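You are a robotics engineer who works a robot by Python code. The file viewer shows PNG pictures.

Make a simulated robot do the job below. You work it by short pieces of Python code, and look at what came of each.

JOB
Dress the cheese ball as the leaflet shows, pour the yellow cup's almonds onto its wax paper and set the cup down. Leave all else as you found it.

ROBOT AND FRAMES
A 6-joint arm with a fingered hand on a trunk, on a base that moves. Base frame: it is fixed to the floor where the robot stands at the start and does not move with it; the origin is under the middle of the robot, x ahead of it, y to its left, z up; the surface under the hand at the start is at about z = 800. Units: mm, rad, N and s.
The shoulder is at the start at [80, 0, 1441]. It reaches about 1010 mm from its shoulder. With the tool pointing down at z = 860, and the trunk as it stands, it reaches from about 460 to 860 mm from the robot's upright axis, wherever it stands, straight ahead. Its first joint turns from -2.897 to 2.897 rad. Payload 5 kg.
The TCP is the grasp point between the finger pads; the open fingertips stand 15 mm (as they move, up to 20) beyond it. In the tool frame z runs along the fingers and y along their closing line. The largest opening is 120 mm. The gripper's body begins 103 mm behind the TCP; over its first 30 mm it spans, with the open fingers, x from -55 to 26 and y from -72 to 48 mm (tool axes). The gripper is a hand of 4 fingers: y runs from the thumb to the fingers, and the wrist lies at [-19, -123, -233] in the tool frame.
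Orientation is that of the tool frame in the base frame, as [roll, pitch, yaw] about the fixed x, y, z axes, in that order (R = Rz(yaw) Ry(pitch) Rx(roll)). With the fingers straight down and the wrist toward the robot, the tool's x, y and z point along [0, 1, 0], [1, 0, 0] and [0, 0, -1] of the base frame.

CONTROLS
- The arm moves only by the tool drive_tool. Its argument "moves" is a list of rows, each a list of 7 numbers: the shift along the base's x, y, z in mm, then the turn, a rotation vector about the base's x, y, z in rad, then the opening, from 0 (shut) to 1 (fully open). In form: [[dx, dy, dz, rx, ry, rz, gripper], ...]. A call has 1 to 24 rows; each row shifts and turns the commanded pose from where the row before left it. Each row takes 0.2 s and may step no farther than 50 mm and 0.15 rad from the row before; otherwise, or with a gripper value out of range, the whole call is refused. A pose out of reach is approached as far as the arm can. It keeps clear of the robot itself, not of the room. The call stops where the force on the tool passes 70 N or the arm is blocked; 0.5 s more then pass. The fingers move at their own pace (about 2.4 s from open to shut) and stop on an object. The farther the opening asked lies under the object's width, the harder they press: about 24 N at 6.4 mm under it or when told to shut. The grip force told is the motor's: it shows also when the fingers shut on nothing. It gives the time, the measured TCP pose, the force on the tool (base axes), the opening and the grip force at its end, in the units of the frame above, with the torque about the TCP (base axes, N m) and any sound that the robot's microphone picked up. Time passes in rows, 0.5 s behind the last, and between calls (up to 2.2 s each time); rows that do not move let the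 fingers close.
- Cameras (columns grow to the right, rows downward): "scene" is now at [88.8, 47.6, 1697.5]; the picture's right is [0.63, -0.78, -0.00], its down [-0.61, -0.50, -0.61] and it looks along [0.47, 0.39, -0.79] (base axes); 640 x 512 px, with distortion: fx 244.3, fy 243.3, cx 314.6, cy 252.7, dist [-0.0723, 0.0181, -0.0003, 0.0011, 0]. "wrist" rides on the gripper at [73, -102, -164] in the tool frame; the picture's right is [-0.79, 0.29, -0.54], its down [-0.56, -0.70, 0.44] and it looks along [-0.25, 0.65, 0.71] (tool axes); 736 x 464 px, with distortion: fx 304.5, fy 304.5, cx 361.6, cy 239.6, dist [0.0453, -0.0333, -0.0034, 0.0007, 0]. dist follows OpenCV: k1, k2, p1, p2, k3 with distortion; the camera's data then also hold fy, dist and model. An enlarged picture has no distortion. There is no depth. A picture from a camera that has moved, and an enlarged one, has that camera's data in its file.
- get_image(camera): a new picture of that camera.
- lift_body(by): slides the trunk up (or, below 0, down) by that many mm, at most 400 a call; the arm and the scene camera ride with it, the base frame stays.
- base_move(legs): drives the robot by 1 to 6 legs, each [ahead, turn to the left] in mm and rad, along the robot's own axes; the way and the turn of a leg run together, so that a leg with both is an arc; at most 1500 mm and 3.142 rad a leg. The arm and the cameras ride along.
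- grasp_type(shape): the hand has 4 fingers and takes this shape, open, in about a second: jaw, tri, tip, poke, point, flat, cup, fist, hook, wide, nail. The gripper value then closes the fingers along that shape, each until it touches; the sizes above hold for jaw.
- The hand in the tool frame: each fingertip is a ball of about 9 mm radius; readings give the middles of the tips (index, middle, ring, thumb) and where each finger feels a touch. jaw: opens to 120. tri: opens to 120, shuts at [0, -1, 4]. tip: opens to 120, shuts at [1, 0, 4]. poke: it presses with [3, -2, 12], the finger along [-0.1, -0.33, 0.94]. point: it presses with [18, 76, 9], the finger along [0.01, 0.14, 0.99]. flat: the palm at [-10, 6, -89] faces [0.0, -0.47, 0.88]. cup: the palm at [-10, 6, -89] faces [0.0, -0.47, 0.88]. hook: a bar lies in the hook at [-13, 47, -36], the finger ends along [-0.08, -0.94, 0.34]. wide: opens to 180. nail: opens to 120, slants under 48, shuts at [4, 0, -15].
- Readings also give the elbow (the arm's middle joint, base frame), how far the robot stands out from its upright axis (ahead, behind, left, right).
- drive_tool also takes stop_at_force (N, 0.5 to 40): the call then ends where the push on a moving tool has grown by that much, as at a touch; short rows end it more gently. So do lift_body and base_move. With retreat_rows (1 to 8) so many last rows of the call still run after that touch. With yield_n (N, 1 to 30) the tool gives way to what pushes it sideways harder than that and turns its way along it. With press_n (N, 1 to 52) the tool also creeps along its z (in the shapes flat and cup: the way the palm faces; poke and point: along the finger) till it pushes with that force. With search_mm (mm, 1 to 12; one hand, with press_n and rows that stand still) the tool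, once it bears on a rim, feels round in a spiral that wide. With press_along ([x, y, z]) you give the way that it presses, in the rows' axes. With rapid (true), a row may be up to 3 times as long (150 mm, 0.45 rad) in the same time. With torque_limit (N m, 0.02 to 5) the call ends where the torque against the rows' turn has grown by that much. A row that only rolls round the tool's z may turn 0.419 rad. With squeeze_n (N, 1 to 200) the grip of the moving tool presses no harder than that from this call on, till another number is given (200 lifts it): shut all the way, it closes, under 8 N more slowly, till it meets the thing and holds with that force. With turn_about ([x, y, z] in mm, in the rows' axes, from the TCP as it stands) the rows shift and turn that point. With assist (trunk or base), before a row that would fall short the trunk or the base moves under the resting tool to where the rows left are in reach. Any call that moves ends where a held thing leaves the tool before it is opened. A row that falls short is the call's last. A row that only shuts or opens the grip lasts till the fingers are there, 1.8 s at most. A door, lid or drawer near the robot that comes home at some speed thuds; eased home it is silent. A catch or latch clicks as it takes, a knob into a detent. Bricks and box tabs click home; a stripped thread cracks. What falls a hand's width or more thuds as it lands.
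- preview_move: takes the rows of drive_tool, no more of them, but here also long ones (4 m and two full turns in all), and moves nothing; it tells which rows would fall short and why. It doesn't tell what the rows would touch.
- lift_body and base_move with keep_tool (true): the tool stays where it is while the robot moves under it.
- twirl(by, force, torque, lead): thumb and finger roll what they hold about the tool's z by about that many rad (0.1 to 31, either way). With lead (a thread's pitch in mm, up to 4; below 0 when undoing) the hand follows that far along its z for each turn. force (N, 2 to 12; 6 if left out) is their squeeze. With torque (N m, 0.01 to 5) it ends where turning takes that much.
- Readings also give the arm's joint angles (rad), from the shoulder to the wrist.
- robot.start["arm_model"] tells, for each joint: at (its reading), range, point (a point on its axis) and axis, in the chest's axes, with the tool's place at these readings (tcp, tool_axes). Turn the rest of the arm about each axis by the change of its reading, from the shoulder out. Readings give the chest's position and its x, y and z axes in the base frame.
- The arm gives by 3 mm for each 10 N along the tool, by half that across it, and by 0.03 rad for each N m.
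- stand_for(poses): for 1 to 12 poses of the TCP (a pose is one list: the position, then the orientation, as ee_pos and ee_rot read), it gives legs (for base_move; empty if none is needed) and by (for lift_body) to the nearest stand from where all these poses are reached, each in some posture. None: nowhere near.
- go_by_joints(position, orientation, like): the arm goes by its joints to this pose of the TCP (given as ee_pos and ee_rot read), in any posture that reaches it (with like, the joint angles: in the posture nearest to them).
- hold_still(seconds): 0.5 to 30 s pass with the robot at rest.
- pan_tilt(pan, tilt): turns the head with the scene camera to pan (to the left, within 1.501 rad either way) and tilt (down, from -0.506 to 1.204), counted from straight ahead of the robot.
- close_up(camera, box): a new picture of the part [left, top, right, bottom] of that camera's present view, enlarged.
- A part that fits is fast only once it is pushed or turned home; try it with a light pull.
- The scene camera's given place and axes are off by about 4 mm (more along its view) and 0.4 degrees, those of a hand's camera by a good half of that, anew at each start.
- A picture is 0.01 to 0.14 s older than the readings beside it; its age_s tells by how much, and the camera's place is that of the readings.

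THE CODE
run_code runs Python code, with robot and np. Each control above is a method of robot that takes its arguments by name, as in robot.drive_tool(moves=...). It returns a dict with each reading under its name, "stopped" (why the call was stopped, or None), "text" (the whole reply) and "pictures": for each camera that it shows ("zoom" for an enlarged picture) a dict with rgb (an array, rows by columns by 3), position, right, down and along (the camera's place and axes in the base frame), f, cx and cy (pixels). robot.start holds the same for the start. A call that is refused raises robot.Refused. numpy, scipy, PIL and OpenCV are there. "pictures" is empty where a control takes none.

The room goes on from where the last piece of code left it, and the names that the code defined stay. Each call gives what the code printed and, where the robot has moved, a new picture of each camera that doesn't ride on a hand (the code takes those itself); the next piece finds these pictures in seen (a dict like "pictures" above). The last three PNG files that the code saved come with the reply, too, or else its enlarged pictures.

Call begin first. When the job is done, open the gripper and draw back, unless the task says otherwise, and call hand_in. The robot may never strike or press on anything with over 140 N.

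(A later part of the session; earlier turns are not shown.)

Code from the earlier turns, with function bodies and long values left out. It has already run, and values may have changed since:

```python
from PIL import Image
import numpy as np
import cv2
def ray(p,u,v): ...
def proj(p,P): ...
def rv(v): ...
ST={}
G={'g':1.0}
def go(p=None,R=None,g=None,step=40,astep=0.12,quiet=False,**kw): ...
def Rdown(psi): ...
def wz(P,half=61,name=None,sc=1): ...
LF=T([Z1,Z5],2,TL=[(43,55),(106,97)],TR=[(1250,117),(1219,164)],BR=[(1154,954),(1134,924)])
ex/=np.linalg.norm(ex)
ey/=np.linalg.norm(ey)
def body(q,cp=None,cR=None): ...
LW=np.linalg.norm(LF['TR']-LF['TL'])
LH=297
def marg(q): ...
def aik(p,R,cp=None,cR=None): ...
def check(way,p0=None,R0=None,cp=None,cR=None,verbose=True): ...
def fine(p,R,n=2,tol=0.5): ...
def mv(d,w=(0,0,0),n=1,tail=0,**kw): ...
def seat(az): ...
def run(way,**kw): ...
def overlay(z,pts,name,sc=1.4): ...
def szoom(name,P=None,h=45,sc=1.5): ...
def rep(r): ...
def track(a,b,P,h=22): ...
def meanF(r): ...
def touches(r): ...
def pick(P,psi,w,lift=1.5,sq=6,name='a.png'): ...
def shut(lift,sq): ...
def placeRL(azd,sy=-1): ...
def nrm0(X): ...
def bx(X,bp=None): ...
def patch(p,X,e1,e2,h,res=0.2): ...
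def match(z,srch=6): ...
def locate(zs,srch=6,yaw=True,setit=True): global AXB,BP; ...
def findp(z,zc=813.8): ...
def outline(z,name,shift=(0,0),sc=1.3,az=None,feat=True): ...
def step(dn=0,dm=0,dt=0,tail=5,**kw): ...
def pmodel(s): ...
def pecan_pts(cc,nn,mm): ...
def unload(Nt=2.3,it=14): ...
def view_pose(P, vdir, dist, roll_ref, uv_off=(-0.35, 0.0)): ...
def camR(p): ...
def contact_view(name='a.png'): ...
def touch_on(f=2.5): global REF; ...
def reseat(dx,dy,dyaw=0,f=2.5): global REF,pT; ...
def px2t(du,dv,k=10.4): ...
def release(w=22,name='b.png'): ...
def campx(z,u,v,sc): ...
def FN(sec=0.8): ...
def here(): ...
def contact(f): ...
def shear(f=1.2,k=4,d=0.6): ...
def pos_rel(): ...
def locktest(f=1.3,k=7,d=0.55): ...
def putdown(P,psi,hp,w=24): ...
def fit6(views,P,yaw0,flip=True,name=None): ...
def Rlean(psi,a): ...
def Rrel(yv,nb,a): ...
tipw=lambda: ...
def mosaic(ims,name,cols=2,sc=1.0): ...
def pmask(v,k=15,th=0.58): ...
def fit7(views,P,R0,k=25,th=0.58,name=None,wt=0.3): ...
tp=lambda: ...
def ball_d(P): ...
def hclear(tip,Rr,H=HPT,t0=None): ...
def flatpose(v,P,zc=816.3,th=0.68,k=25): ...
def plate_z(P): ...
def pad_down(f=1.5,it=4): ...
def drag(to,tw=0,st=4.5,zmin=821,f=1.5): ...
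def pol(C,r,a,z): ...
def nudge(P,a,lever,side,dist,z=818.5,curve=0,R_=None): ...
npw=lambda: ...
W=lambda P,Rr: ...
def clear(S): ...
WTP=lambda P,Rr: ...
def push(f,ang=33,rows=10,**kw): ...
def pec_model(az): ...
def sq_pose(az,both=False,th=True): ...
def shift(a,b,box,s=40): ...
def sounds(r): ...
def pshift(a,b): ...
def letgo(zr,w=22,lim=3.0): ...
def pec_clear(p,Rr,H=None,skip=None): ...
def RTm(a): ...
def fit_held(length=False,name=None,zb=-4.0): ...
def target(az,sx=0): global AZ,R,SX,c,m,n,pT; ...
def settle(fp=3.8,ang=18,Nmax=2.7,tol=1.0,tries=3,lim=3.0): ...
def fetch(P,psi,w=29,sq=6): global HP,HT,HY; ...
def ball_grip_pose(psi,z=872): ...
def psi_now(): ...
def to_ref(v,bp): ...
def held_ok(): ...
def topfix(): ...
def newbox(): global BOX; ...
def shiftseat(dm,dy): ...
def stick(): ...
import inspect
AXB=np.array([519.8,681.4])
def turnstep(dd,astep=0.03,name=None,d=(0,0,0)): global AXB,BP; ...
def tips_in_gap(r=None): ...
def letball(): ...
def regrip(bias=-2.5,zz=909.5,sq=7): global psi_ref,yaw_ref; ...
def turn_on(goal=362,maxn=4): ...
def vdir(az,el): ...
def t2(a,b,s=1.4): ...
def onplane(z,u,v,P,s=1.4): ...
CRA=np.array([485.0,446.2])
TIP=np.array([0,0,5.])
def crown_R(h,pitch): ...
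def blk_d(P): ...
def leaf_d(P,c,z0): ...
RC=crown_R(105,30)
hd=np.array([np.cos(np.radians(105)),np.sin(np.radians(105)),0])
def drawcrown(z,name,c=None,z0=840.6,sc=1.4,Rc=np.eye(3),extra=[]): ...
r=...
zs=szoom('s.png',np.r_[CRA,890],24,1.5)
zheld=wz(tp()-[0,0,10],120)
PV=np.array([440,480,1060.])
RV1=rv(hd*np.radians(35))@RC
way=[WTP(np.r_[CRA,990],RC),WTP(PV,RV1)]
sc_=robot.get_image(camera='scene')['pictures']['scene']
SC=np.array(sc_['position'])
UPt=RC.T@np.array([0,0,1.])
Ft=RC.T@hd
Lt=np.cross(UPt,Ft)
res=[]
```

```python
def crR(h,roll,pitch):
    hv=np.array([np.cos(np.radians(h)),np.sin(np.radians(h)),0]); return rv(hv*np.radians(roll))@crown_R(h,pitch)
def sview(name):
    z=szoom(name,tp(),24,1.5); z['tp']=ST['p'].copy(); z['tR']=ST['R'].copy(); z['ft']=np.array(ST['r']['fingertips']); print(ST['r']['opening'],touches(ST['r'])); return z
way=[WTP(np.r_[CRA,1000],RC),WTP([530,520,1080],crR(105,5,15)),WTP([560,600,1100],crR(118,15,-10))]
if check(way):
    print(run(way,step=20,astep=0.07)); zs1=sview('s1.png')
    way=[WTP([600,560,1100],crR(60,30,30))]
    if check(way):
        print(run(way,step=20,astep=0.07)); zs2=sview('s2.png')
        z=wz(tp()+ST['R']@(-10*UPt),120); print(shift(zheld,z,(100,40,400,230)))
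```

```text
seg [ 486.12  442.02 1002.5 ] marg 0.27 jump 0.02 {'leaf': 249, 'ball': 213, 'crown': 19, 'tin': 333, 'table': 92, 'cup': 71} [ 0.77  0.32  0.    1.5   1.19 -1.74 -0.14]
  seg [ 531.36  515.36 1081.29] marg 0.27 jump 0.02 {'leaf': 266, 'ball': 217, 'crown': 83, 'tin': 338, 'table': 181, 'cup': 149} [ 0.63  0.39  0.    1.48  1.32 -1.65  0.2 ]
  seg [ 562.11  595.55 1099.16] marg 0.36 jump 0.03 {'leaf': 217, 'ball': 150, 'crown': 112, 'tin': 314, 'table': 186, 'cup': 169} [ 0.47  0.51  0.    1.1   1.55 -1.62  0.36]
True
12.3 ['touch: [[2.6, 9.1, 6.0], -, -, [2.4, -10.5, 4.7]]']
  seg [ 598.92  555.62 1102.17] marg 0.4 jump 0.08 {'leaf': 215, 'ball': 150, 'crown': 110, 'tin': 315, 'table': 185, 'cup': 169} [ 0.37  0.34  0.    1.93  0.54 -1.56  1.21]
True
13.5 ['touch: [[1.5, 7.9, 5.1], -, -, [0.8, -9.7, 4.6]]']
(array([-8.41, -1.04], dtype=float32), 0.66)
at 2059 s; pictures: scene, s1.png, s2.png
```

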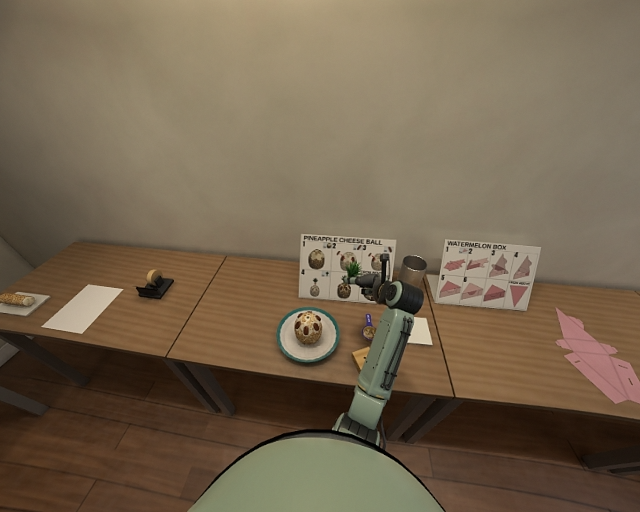

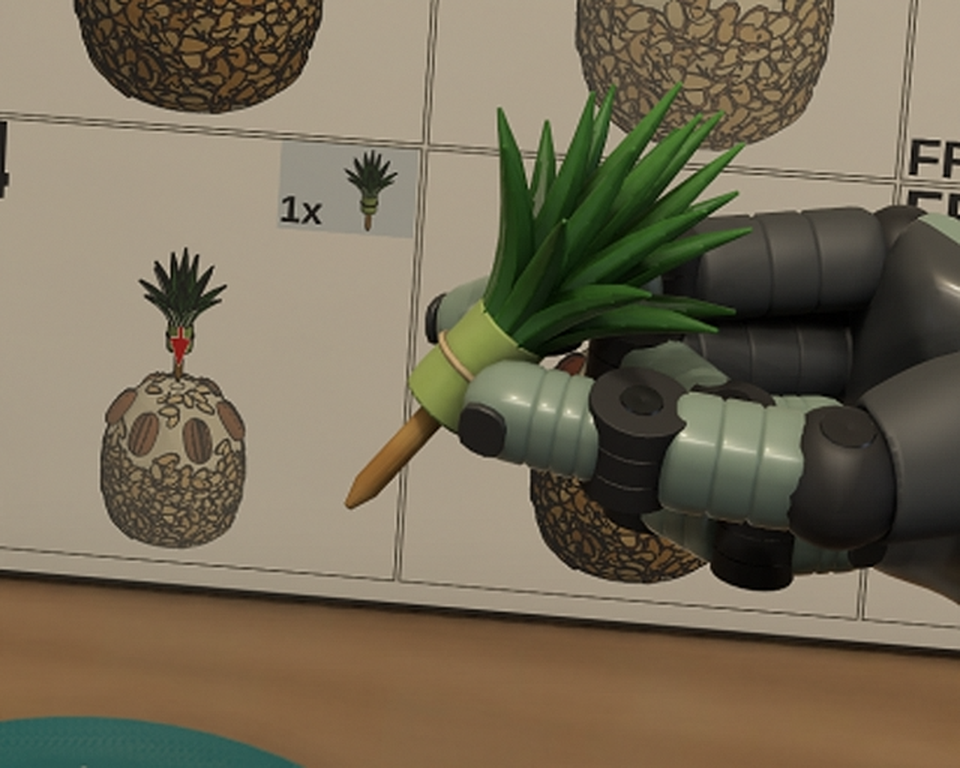

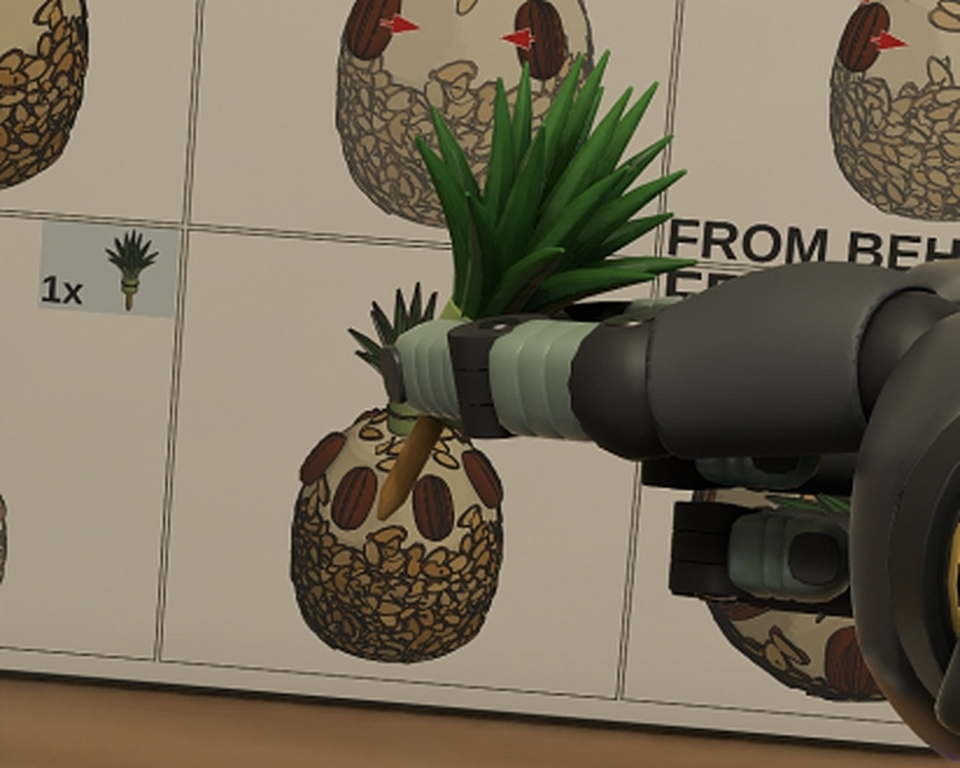

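```python
def tray(z,u,v,s=1.5,off=(0,0)):
    o,d=ray(z,u/s+off[0],v/s+off[1]); return z['tR'].T@(o-z['tp']),z['tR'].T@d
def tri_t(rays):
    A=np.zeros((3,3));b=np.zeros(3)
    for o,d in rays: M=np.eye(3)-np.outer(d,d); A+=M; b+=M@o
    X=np.linalg.solve(A,b); return X,[round(float(np.linalg.norm((np.eye(3)-np.outer(d,d))@(X-o))),2) for o,d in rays]
CF=np.stack([Ft,Lt,UPt])
print(zs['f'],zs1['f'])
for off in ((0,0),(5/1.5*zs1['f']/zs['f'],11/1.5*zs1['f']/zs['f'])):
    X,e=tri_t([tray(zs1,349,505,off=off),tray(zs2,382,517,off=off)]); print('tip',X,e,'F,L,U',CF@(X-TIP))
n1=np.cross(tray(zs1,349,505)[1],tray(zs1,510,325)[1]); n2=np.cross(tray(zs2,382,517)[1],tray(zs2,431,419)[1])
ax=np.cross(n1,n2); ax/=np.linalg.norm(ax); ax*=np.sign(ax@UPt); print('axis',ax,'FLU',CF@ax,np.degrees(np.arcsin(CF@ax)))
def mark(z,name,pts,box=None,sc=3):
    im=cv2.resize(z['rgb'],None,fx=sc,fy=sc,interpolation=cv2.INTER_CUBIC)
    for X in pts: u,v=proj(z,X)[0]*sc; cv2.drawMarker(im,(int(u),int(v)),(0,255,255),cv2.MARKER_CROSS,13,1)
    if box: im=im[box[1]*sc:box[3]*sc,box[0]*sc:box[2]*sc]
    Image.fromarray(im).save(name)
for z,nm in ((zs1,'s1.png'),(zs2,'s2.png')):
    mark(z,nm,[z['tp']+z['tR']@(z['ft'][k]) for k in (0,3)]+[z['tp']+z['tR']@(np.array([1.3,-1,5])+UPt*t) for t in (-43,-28,-13.5,9,40,73)],box=(190,20,530,370))
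z=wz(tp()+ST['R']@(-10*UPt),120); mosaic([zheld['rgb'],z['rgb']],'m.png',1,1)
```

```text
2461.6 2578.4
tip [-31.6    1.91  28.57] [0.01, 0.01] F,L,U [  4.62  -1.91 -39.15]
tip [-34.05   1.54  27.04] [0.16, 0.16] F,L,U [  2.07  -1.54 -40.51]
axis [ 0.87 -0.02 -0.5 ] FLU [-0.    0.02  1.  ] [-0.03  1.08 88.92]
at 2059 s; pictures: s1.png, s2.png, m.png
```

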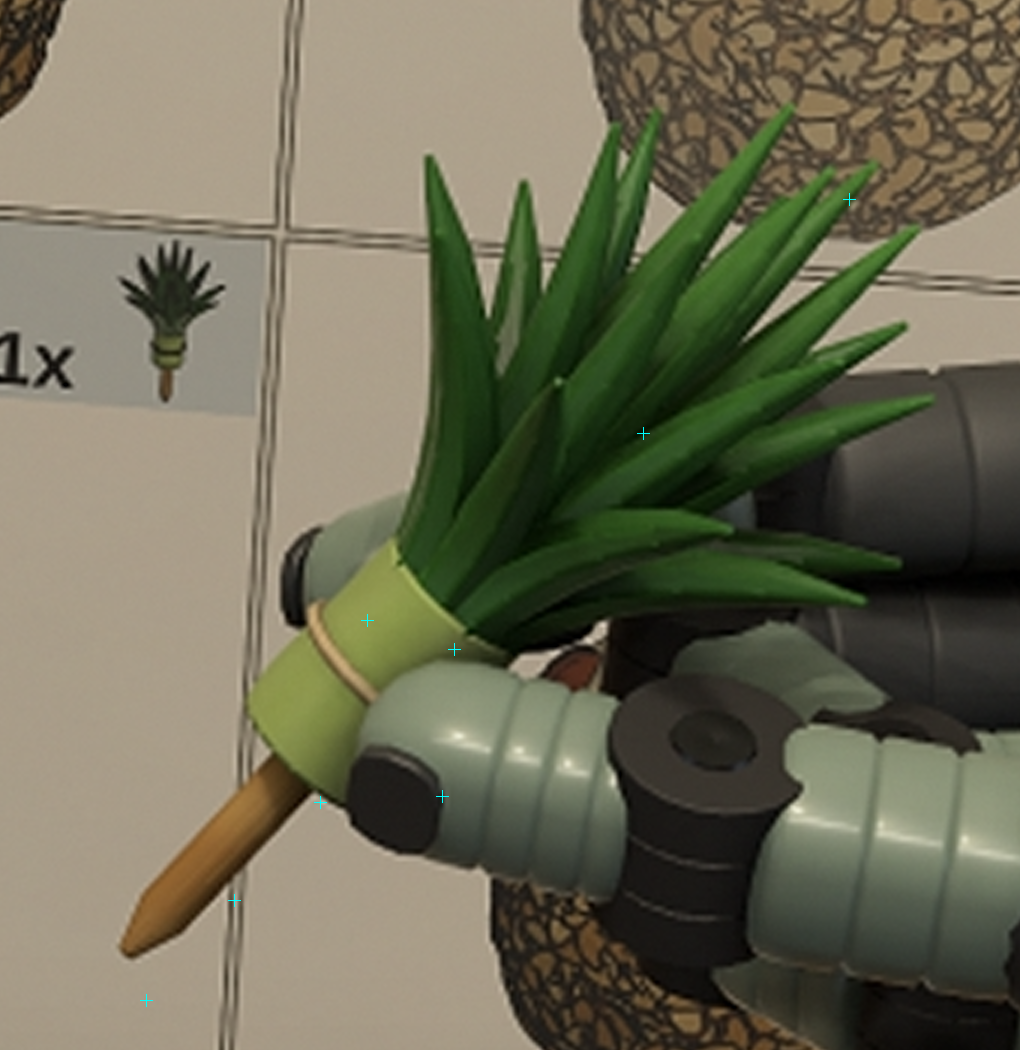

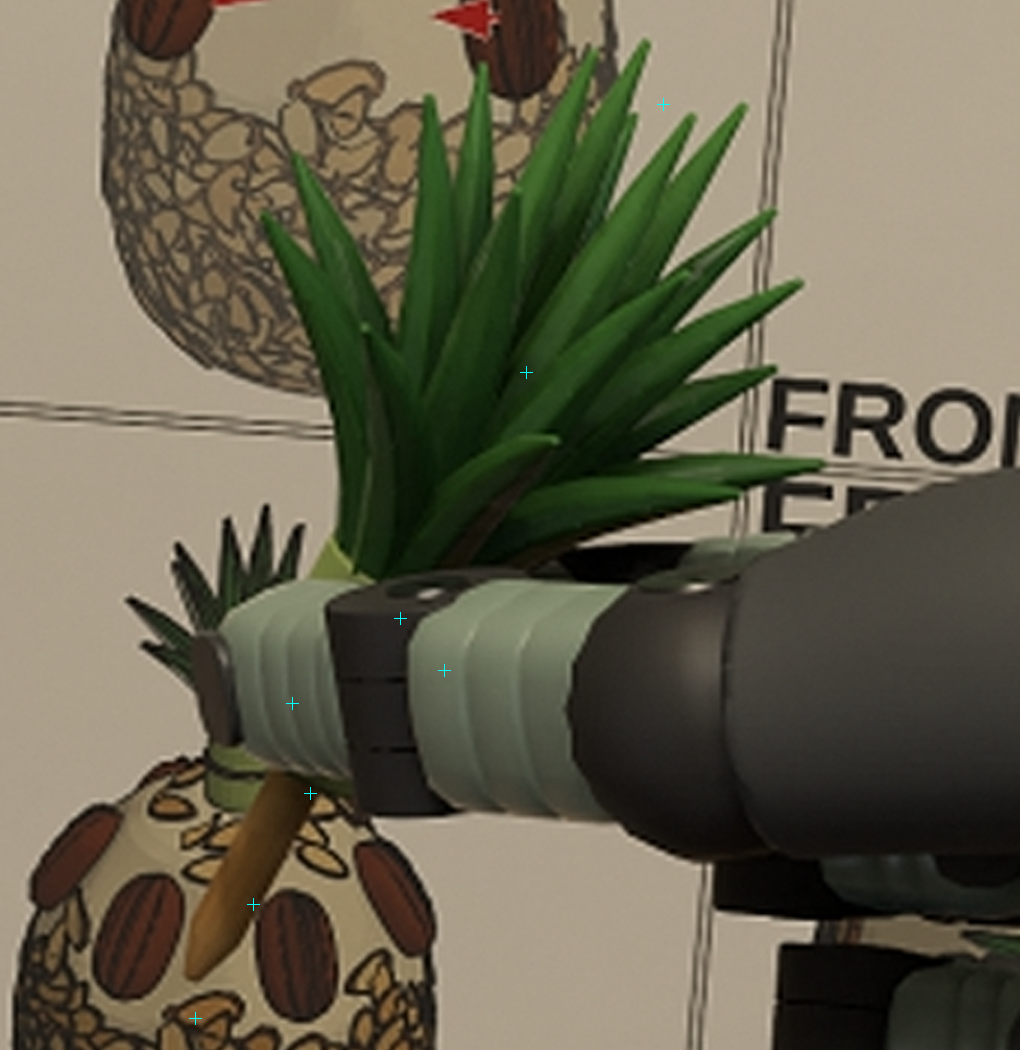

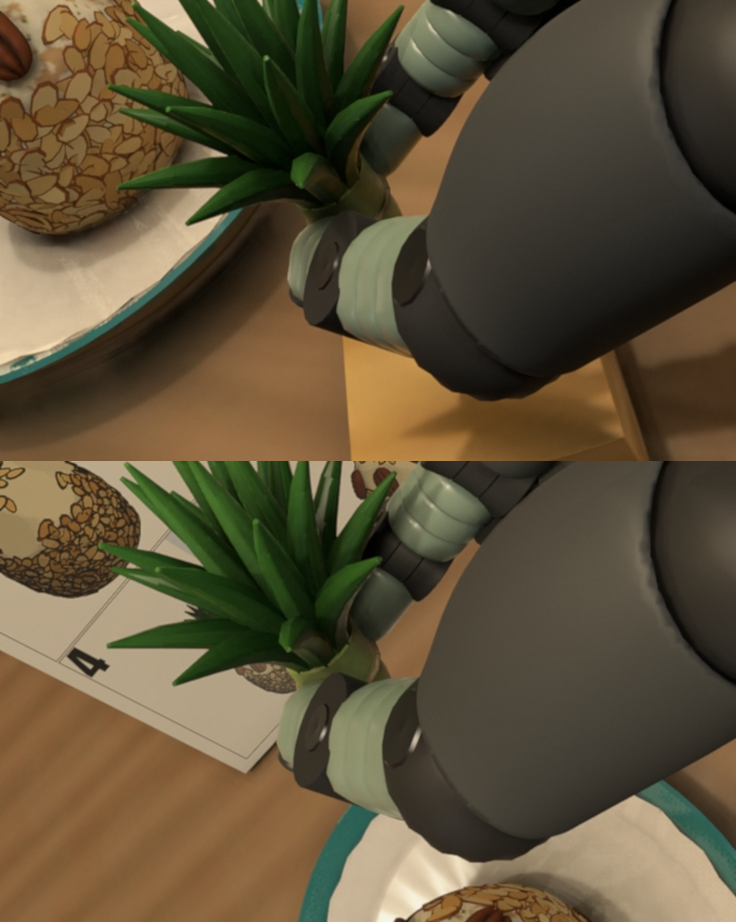

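```python
STK=TIP+Ft*0.8+Lt*0.0-UPt*41.0
def stk(): return ST['p']+ST['R']@STK
def WS(P,Rr): return (np.array(P,float)-Rr@STK,Rr)
way=[WS(np.r_[AXB,1020],RC),WS(np.r_[AXB,965],RC)]
if check(way):
    print(run(way[:1],step=20,astep=0.07)); z1=wz(np.r_[AXB,915],110,'a.png',1.2); locate([z1],srch=7)
    print(run(way[1:],step=10,astep=0.07)); z2=wz(np.r_[AXB,925],130,'b.png',1.2); locate([z2],srch=7,setit=False)
    zs=szoom('s.png',np.r_[AXB,950],22,1.5); print(stk(),AXB)
```

```text
seg [ 522.08  679.24 1063.5 ] marg 0.46 jump 0.07 {'leaf': 242, 'ball': 125, 'crown': 163, 'tin': 341, 'table': 242, 'cup': 211} [ 0.28  0.27  0.    1.75  1.02 -1.41  0.25]
  seg [ 522.08  679.24 1008.5 ] marg 0.6 jump 0.01 {'leaf': 216, 'ball': 76, 'crown': 107, 'tin': 400, 'table': 187, 'cup': 192} [ 0.28  0.24  0.    1.63  1.04 -1.33  0.12]
True
ball [ 4.37 -0.47] yaw deg -0.9 n 24 ['hole', 'B', 'H', 'I', 'M1', 'M2', 'M3', 'M4', 'M5', 'M6', 'M7', 'M13', 'b0', 'b2', 'b3', 'b4', 'b5', 'b6', 'b7', 'b8', 'b10', 'b13', 'b19', 'b22'] med res 0.1
True
ball [4.4  0.53] yaw deg -0.7 n 8 ['B', 'J', 'M1', 'M2', 'M3', 'M4', 'M5', 'M6'] med res 0.06
[519.53 687.14 962.19] [520.69 683.49]
at 2064 s; pictures: scene, a.png, b.png, s.png
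```

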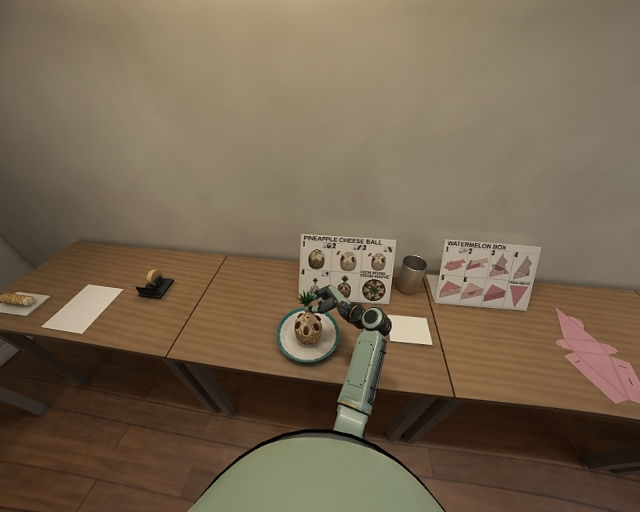

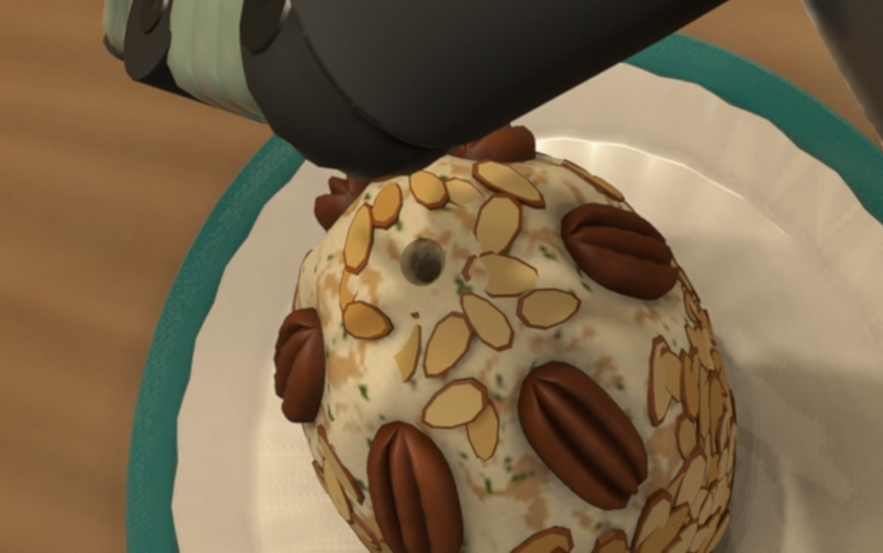

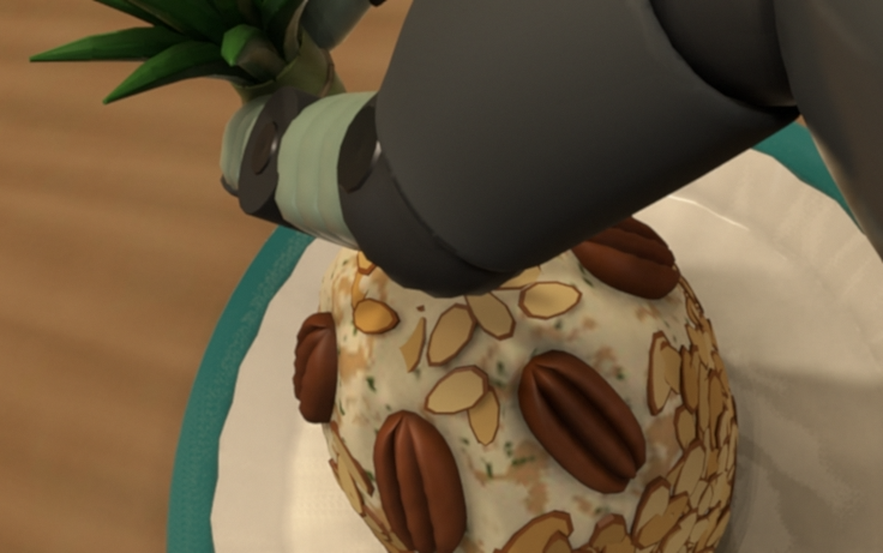

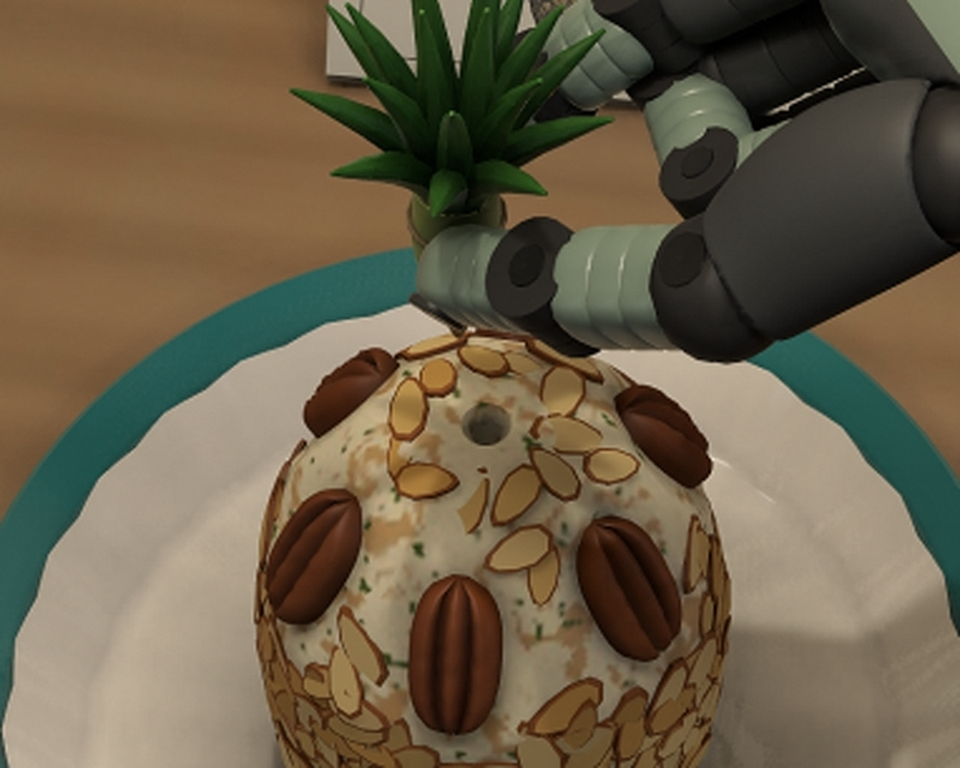

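```python
STK=TIP+Ft*2.2-Lt*0.5-UPt*41.0
HOLE=np.r_[520.7,684.0,932.6]
go(*WS(HOLE+[0,0,14],RC),step=5,quiet=True,stop_at_force=1.5); print(stk())
go(*WS(HOLE+[0,0,6],RC),step=3,quiet=True,stop_at_force=1.5); print(stk())
zs=szoom('s.png',HOLE+[0,0,8],11,1.5); print(proj(zs,np.array([HOLE,stk(),HOLE+[0,0,6]]))*1.5, zs['f']*1.5/np.linalg.norm(zs['position']-HOLE))
```

```text
[520.67 682.54 949.18]
[520.14 683.75 938.25]
[[484.33 405.64]
 [483.86 389.1 ]
 [483.64 384.85]] 5.622423904583622
at 2066 s; pictures: scene, s.png
```

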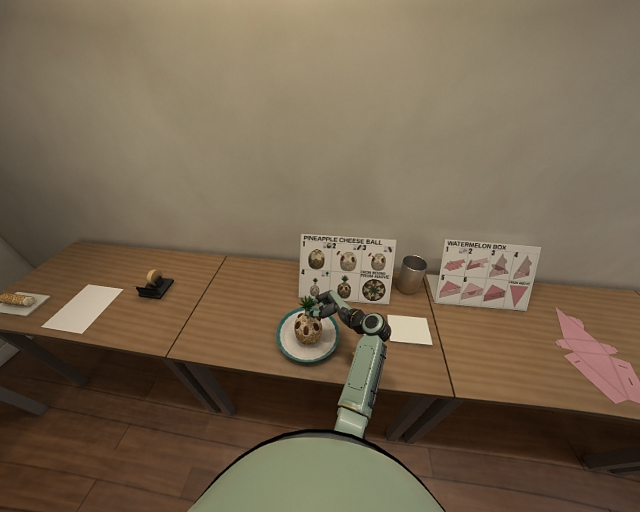

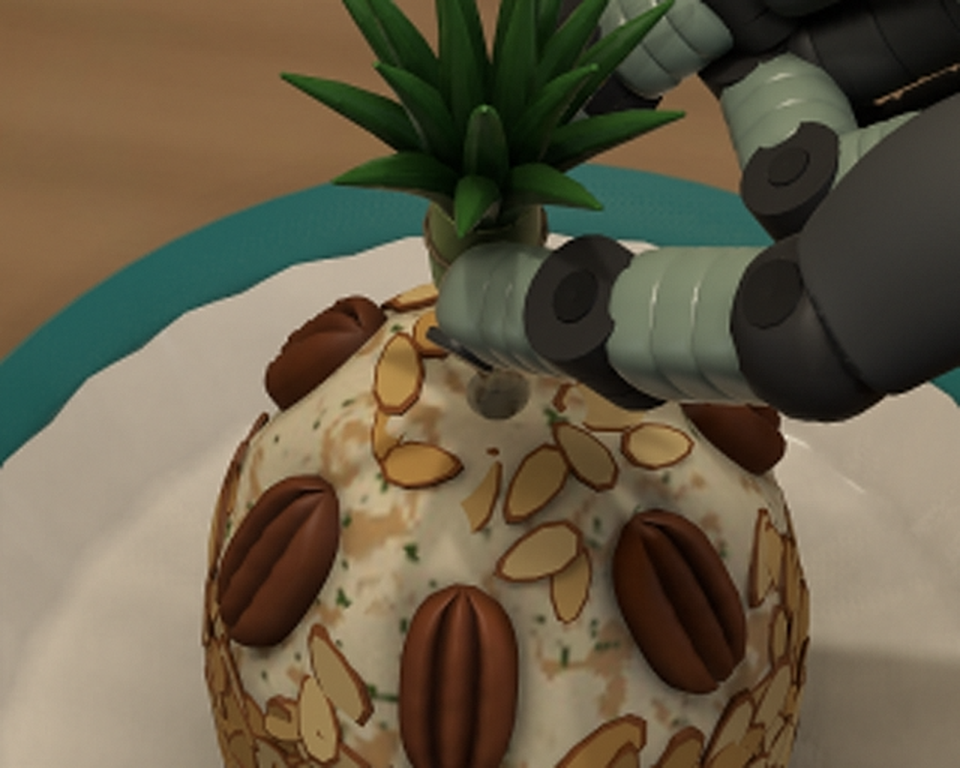

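```python
r=mv([0,0,-18],n=9,tail=2,stop_at_force=2); print(r['stopped'],stk(),meanF(r),r['moment'],touches(r))
zs=szoom('s.png',HOLE+[0,0,8],16,1.5)
```

```text
None [521.04 685.05 920.05] [-0.21 -0.54  0.06] [-0.01, 0.02, 0.03] ['touch: [[1.8, 8.5, 5.2], -, -, [0.1, -9.8, 4.9]]']
at 2069 s; pictures: scene, s.png
```

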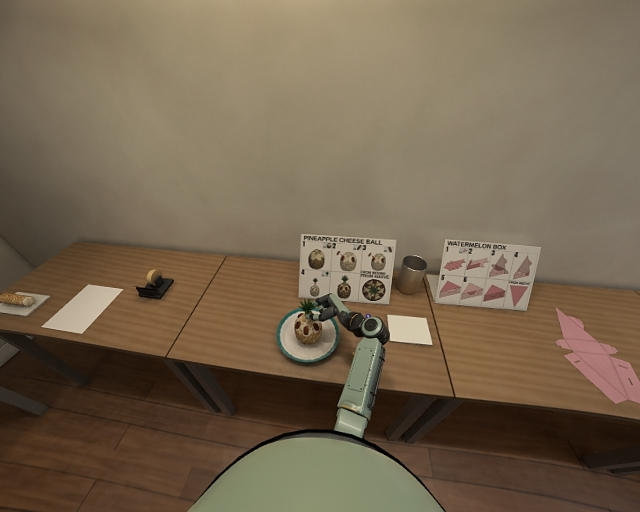

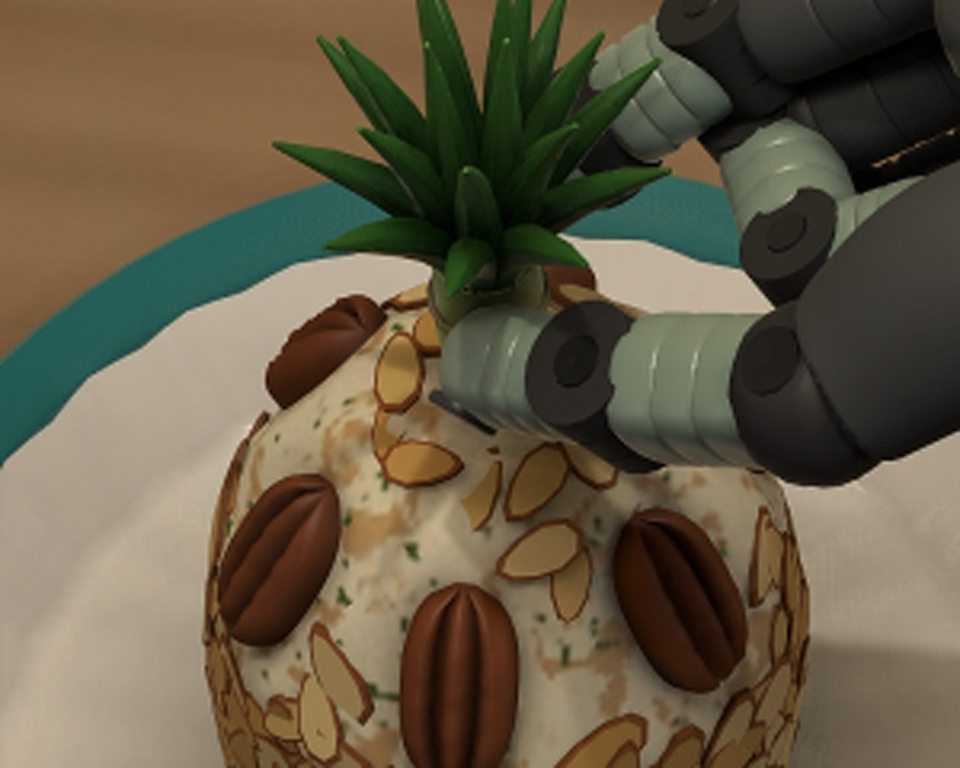

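```python
r=mv([-0.2,-1.5,-3],n=2,tail=2,stop_at_force=3); print(r['stopped'],stk(),meanF(r))
for k in range(6):
    r=mv([0,0,-3],n=2,tail=2,stop_at_force=3); print(r['stopped'],stk(),meanF(r),sounds(r))
    if r['stopped'] or meanF(r)[2]>2: break
zs=szoom('s.png',HOLE+[0,0,8],16,1.5); z=wz(tp()-[0,0,10],120,'a.png',1.2); print(touches(r))
```

```text
None [521.94 683.25 917.15] [-0.47 -0.38 -0.51]
None [521.24 682.85 913.95] [-0.26  0.    0.1 ] []
None [520.84 683.35 910.25] [-0.12  0.03 -0.25] []
None [521.74 683.15 907.45] [-0.16  0.37 -0.14] []
None [521.84 682.65 905.05] [-0.55 -0.3   0.  ] []
stopped in row 3: the force on the tool changed by as much as was asked; the commanded pose now lies on the row's line, as far along as the tool got [521.   683.37 903.75] [-1.   1.1  2.2] ['heard: snap']
['touch: [[1.5, 8.2, 5.0], -, -, [2.0, -10.5, 5.3]]']
at 2075 s; pictures: scene, s.png, a.png
```

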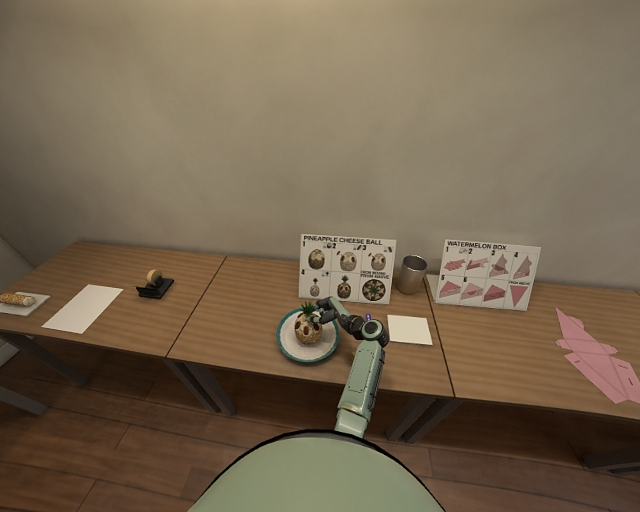

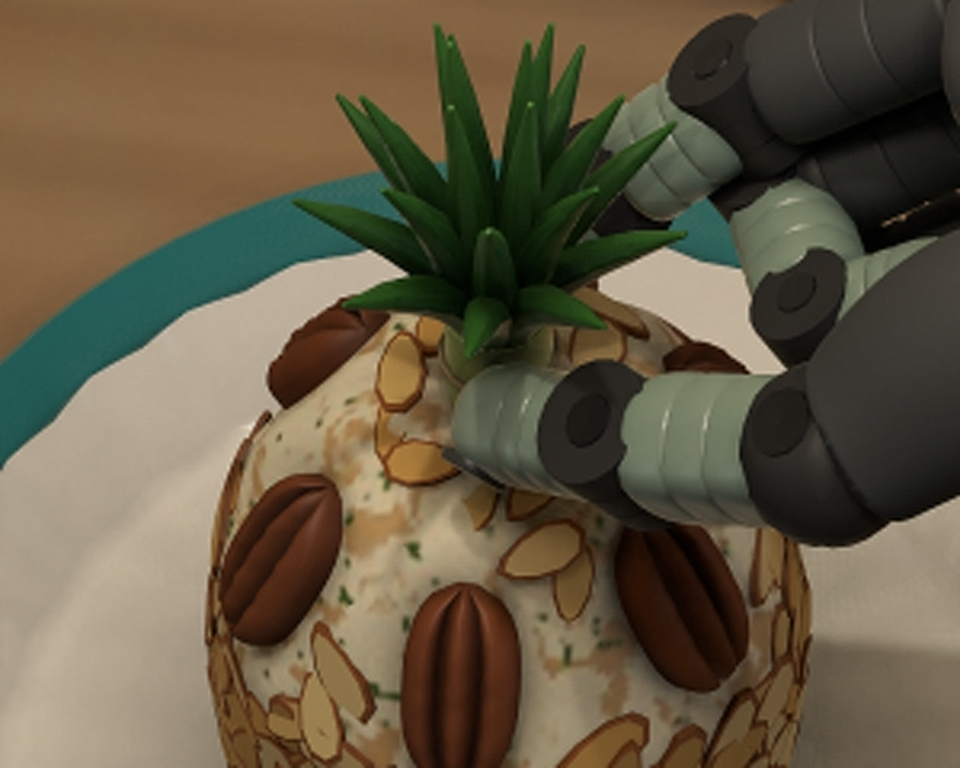

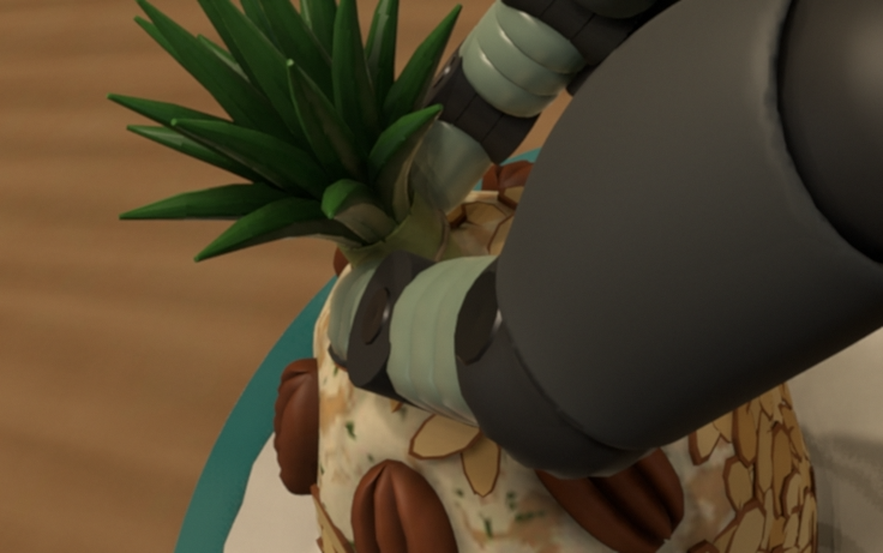

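```python
r=mv([0,0,0],n=1,tail=3,press_n=6,press_along=[0,0,-1]); print(r['stopped'],stk(),meanF(r),sounds(r))
for k in range(6):
    r=mv([0,0,0.8],n=1,tail=3); f=meanF(r); print(stk(),f,sounds(r))
    if f[2]<-1.2: break
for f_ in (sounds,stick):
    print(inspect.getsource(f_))
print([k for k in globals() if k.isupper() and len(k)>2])
```

```text
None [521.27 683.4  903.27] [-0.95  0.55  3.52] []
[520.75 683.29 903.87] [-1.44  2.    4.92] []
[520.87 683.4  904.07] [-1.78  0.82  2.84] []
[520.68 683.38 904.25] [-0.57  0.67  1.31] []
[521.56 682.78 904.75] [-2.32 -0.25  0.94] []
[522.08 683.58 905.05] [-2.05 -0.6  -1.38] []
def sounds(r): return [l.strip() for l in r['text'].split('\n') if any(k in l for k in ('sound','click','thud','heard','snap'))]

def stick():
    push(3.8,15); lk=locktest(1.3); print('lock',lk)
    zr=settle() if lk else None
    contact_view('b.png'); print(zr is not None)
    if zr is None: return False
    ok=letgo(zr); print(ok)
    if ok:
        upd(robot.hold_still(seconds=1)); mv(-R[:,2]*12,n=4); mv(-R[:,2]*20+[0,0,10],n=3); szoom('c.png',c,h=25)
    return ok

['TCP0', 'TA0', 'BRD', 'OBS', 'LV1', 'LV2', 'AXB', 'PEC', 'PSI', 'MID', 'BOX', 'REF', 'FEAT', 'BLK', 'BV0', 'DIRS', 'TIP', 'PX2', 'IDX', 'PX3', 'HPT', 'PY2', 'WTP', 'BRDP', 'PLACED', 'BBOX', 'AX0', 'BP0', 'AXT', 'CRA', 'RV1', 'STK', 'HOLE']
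at 2080 s; pictures: scene
```

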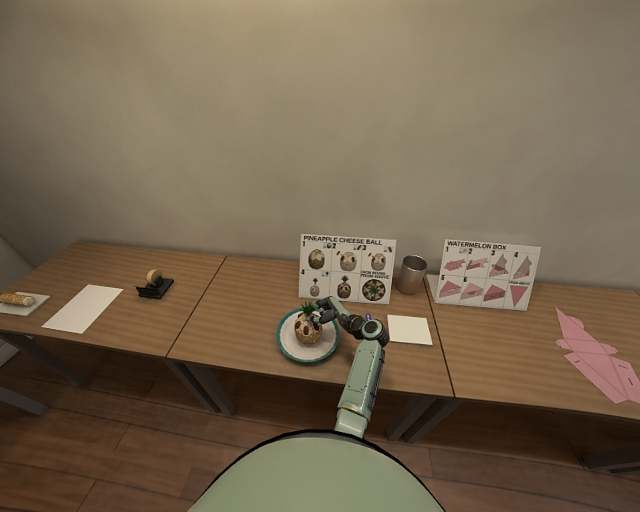

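```python
r=mv([-0.6,0,-0.6],n=1,tail=2); print(meanF(r),sounds(r))
r=mv([0,0,0],n=1,tail=2,squeeze_n=2); print(meanF(r),sounds(r))
G['g']=40/120; r=mv([0,0,0],n=1,tail=2); print(r['opening'],meanF(r),touches(r),sounds(r),tp())
r=mv(-hd*30+[0,0,6],n=5,stop_at_force=1.5); print(r['stopped'],sounds(r))
if not r['stopped']:
    r=mv(-hd*50+[0,0,25],n=4,stop_at_force=2); print(r['stopped'],sounds(r),tp())
zs=szoom('s.png',HOLE+[0,0,0],28,1.5); z=wz(HOLE,170,'a.png',1.4)
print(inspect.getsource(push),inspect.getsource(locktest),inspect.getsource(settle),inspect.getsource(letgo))
```

```text
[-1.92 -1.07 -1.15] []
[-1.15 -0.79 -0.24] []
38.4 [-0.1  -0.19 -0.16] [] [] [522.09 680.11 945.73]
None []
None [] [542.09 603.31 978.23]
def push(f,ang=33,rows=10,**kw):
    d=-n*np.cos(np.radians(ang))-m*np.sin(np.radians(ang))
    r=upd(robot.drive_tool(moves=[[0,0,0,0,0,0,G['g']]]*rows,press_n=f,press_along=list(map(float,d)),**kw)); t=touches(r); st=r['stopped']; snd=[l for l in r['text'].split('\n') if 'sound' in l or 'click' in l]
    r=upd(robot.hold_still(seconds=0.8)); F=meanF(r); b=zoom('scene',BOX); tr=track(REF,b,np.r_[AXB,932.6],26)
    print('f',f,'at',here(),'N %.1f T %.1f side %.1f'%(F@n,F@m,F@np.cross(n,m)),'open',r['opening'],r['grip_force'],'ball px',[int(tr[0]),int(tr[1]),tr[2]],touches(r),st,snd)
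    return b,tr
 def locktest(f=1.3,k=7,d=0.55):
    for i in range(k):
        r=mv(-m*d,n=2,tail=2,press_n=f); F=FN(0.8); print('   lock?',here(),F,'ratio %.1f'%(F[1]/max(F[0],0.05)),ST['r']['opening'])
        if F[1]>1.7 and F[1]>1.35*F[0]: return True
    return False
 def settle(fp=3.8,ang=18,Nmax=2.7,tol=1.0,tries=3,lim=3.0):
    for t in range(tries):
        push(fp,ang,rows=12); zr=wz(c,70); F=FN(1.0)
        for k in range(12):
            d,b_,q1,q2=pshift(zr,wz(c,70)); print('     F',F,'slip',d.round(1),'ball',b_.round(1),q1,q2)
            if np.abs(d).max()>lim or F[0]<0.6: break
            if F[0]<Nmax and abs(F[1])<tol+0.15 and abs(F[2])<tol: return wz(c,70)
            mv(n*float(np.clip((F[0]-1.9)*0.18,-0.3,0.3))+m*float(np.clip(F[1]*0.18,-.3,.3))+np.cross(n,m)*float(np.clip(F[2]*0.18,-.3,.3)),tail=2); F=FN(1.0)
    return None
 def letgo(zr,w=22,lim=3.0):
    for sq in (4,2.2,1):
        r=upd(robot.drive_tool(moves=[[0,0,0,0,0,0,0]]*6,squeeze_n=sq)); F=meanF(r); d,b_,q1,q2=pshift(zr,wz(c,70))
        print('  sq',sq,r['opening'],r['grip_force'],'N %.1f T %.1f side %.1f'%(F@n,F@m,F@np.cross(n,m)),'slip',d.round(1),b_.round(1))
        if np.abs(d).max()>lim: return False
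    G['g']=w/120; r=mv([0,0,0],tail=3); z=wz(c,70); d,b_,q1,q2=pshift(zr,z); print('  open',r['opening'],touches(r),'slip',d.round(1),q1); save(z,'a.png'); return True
at 2089 s; pictures: scene, s.png, a.png
```

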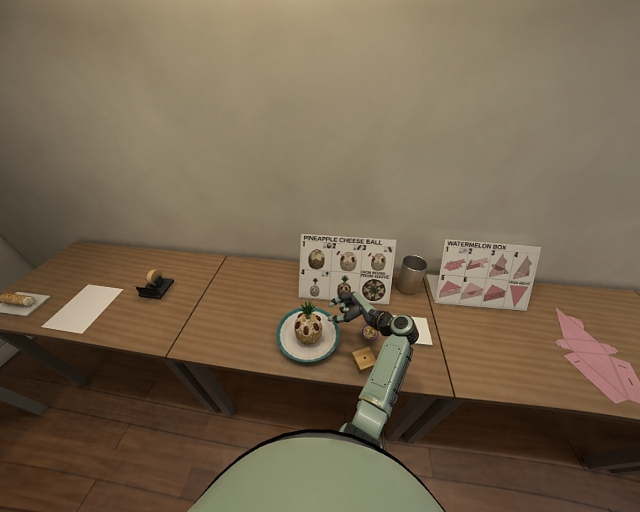

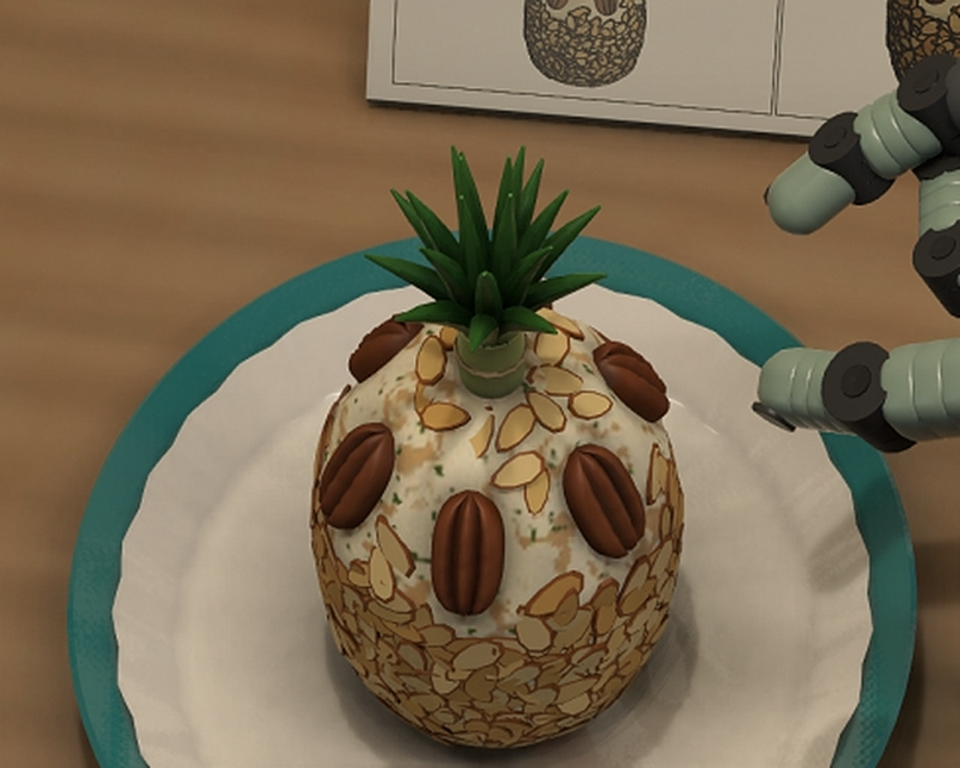

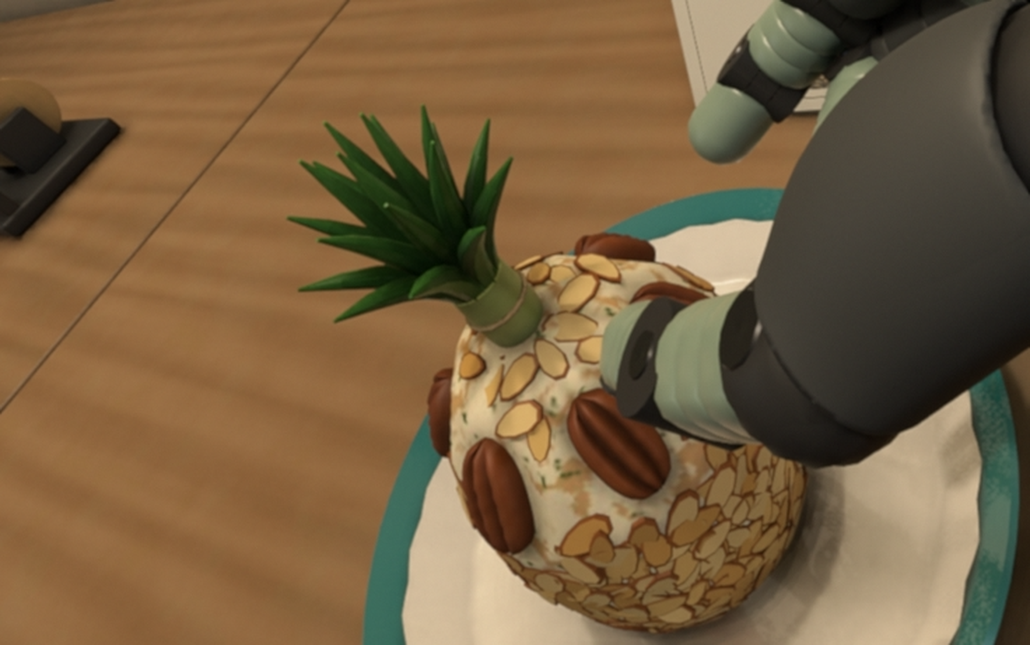

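```python
def clear(S):
    P=S[:,:3]; r=S[:,3]; o={}
    d=P-LF['BR']; a=np.clip(d@ex,-LW,0); b=np.clip(d@ey,0,LH); o['leaf']=(np.linalg.norm(d-a[:,None]*ex-b[:,None]*ey,axis=1)-r).min()
    def cap(c,z0,z1,rr):
        C=np.c_[np.full(len(P),c[0]),np.full(len(P),c[1]),np.clip(P[:,2],z0,z1)]; return (np.linalg.norm(P-C,axis=1)-r-rr).min()
    o['ball']=min(cap(AXB,850,888,53),cap(AXB,960,990,36)); o['block']=(blk_d(P)-r).min(); o['tin']=cap((949,318),800,900,55)
    nn=P[:,0]*.978+P[:,1]*.208; o['table']=(np.hypot(np.maximum(480-nn,0),np.maximum(P[:,2]-800,0))-r).min()
    rr=np.hypot(P[:,0]-521,P[:,1]-686); o['plate']=(np.hypot(np.maximum(rr-126,0),np.maximum(P[:,2]-839,0))-r).min()
    if CUPON: o['cup']=min(cap((597,447),800,810,38),(np.linalg.norm(P[:,None]-np.linspace([627,456,836],[685,472,842],6),axis=2)-r[:,None]-9).min())
    return {k:int(v) for k,v in o.items()}
CUPON=True; CU=np.array([615,452,825.])
pA,RA=view_pose(CU,vdir(265,28),300,crown_R(125,40)); pB,RB=view_pose(CU,vdir(185,38),300,Rdown(0.2))
print(pA,RA[:,2],pB,RB[:,2])
way=[(np.array([560,480,1020.]),crown_R(105,45)),(pA+[0,0,60],RA),(pA,RA)]
okA=check(way)
way2=[(np.array([540,380,1030.]),Rdown(0.5)),(pB,RB)]
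okB=check(way2,pA,RA)
```

```text
[637.18 320.55 814.04] [-0.41  0.68 -0.61] [541.24 367.81 898.23] [ 0.36 -0.03 -0.93]
  seg [ 560.  480. 1020.] marg 0.37 jump 0.02 {'leaf': 200, 'ball': 74, 'block': 141, 'tin': 299, 'table': 159, 'plate': 124, 'cup': 129} [ 0.6   0.42  0.    1.54  0.95 -1.64 -0.11]
  seg [637.18 320.55 874.04] marg -9 jump 0.21 {'leaf': 171, 'ball': 192, 'block': 135, 'tin': 212, 'table': 134, 'plate': 214, 'cup': 126} [ 0.71  0.8   0.    0.59  1.03 -1.57 -0.71]
  seg [637.18 320.55 814.04] marg -9 jump 0 {} None
  seg [ 540.  380. 1030.] marg -9 jump 0.27 {'leaf': 173, 'ball': 243, 'block': 137, 'tin': 209, 'table': 111, 'plate': 242, 'cup': 123} [ 0.58  0.4   0.    1.87  0.47 -1.78 -0.62]
  seg [541.24 367.81 898.23] marg 0.23 jump 0.07 {'leaf': 259, 'ball': 228, 'block': 63, 'tin': 315, 'table': 95, 'plate': 195, 'cup': 115} [ 0.57 -0.    0.    1.83  0.43 -0.9  -0.59]
at 2089 s; pictures: none, as the robot has not moved
```

```python
pA,RA=view_pose(CU,vdir(240,40),310,Rdown(1.2)); pB,RB=view_pose(CU,vdir(160,42),310,Rdown(-0.1))
print(pA,RA[:,2],pB,RB[:,2])
way=[(np.array([560,480,1020.]),crown_R(105,45)),(pA+[0,0,70],RA),(pA,RA)]
okA=check(way)
way2=[(np.array([560,380,1000.]),Rdown(0.5)),(pB,RB)]
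okB=check(way2,pA,RA)
if okA and okB:
    print(run(way)); zA=wz(CU,100,'a.png',1.4); szoom('s.png',CU+[20,0,0],22,1.5)
    print(run(way2)); zB=wz(CU,100,'b.png',1.4)
```

```text
[639.68 340.45 909.36] [ 0.23  0.24 -0.94] [516.32 406.92 916.64] [ 0.24 -0.21 -0.95]
  seg [ 560.  480. 1020.] marg 0.37 jump 0.02 {'leaf': 200, 'ball': 74, 'block': 141, 'tin': 299, 'table': 159, 'plate': 124, 'cup': 129} [ 0.6   0.42  0.    1.54  0.95 -1.64 -0.11]
  seg [639.68 340.45 979.36] marg 0.37 jump 0.1 {'leaf': 213, 'ball': 192, 'block': 174, 'tin': 240, 'table': 178, 'plate': 218, 'cup': 169} [ 0.72  0.7   0.    1.02  0.97 -1.61 -1.53]
  seg [639.68 340.45 909.36] marg 0.4 jump 0.02 {'leaf': 179, 'ball': 275, 'block': 168, 'tin': 213, 'table': 108, 'plate': 234, 'cup': 131} [ 0.72  0.72  0.    0.78  0.98 -1.48 -1.71]
  seg [ 560.  380. 1000.] marg 0.32 jump 0.12 {'leaf': 179, 'ball': 239, 'block': 160, 'tin': 213, 'table': 108, 'plate': 234, 'cup': 131} [ 0.56  0.4   0.    1.77  0.46 -1.68 -0.65]
  seg [516.32 406.92 916.64] marg 0.32 jump 0.09 {'leaf': 262, 'ball': 139, 'block': 77, 'tin': 299, 'table': 118, 'plate': 154, 'cup': 124} [ 0.24 -0.05  0.    1.97 -0.33 -1.04  0.19]
True
True
at 2097 s; pictures: scene, a.png, s.png, b.png
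```

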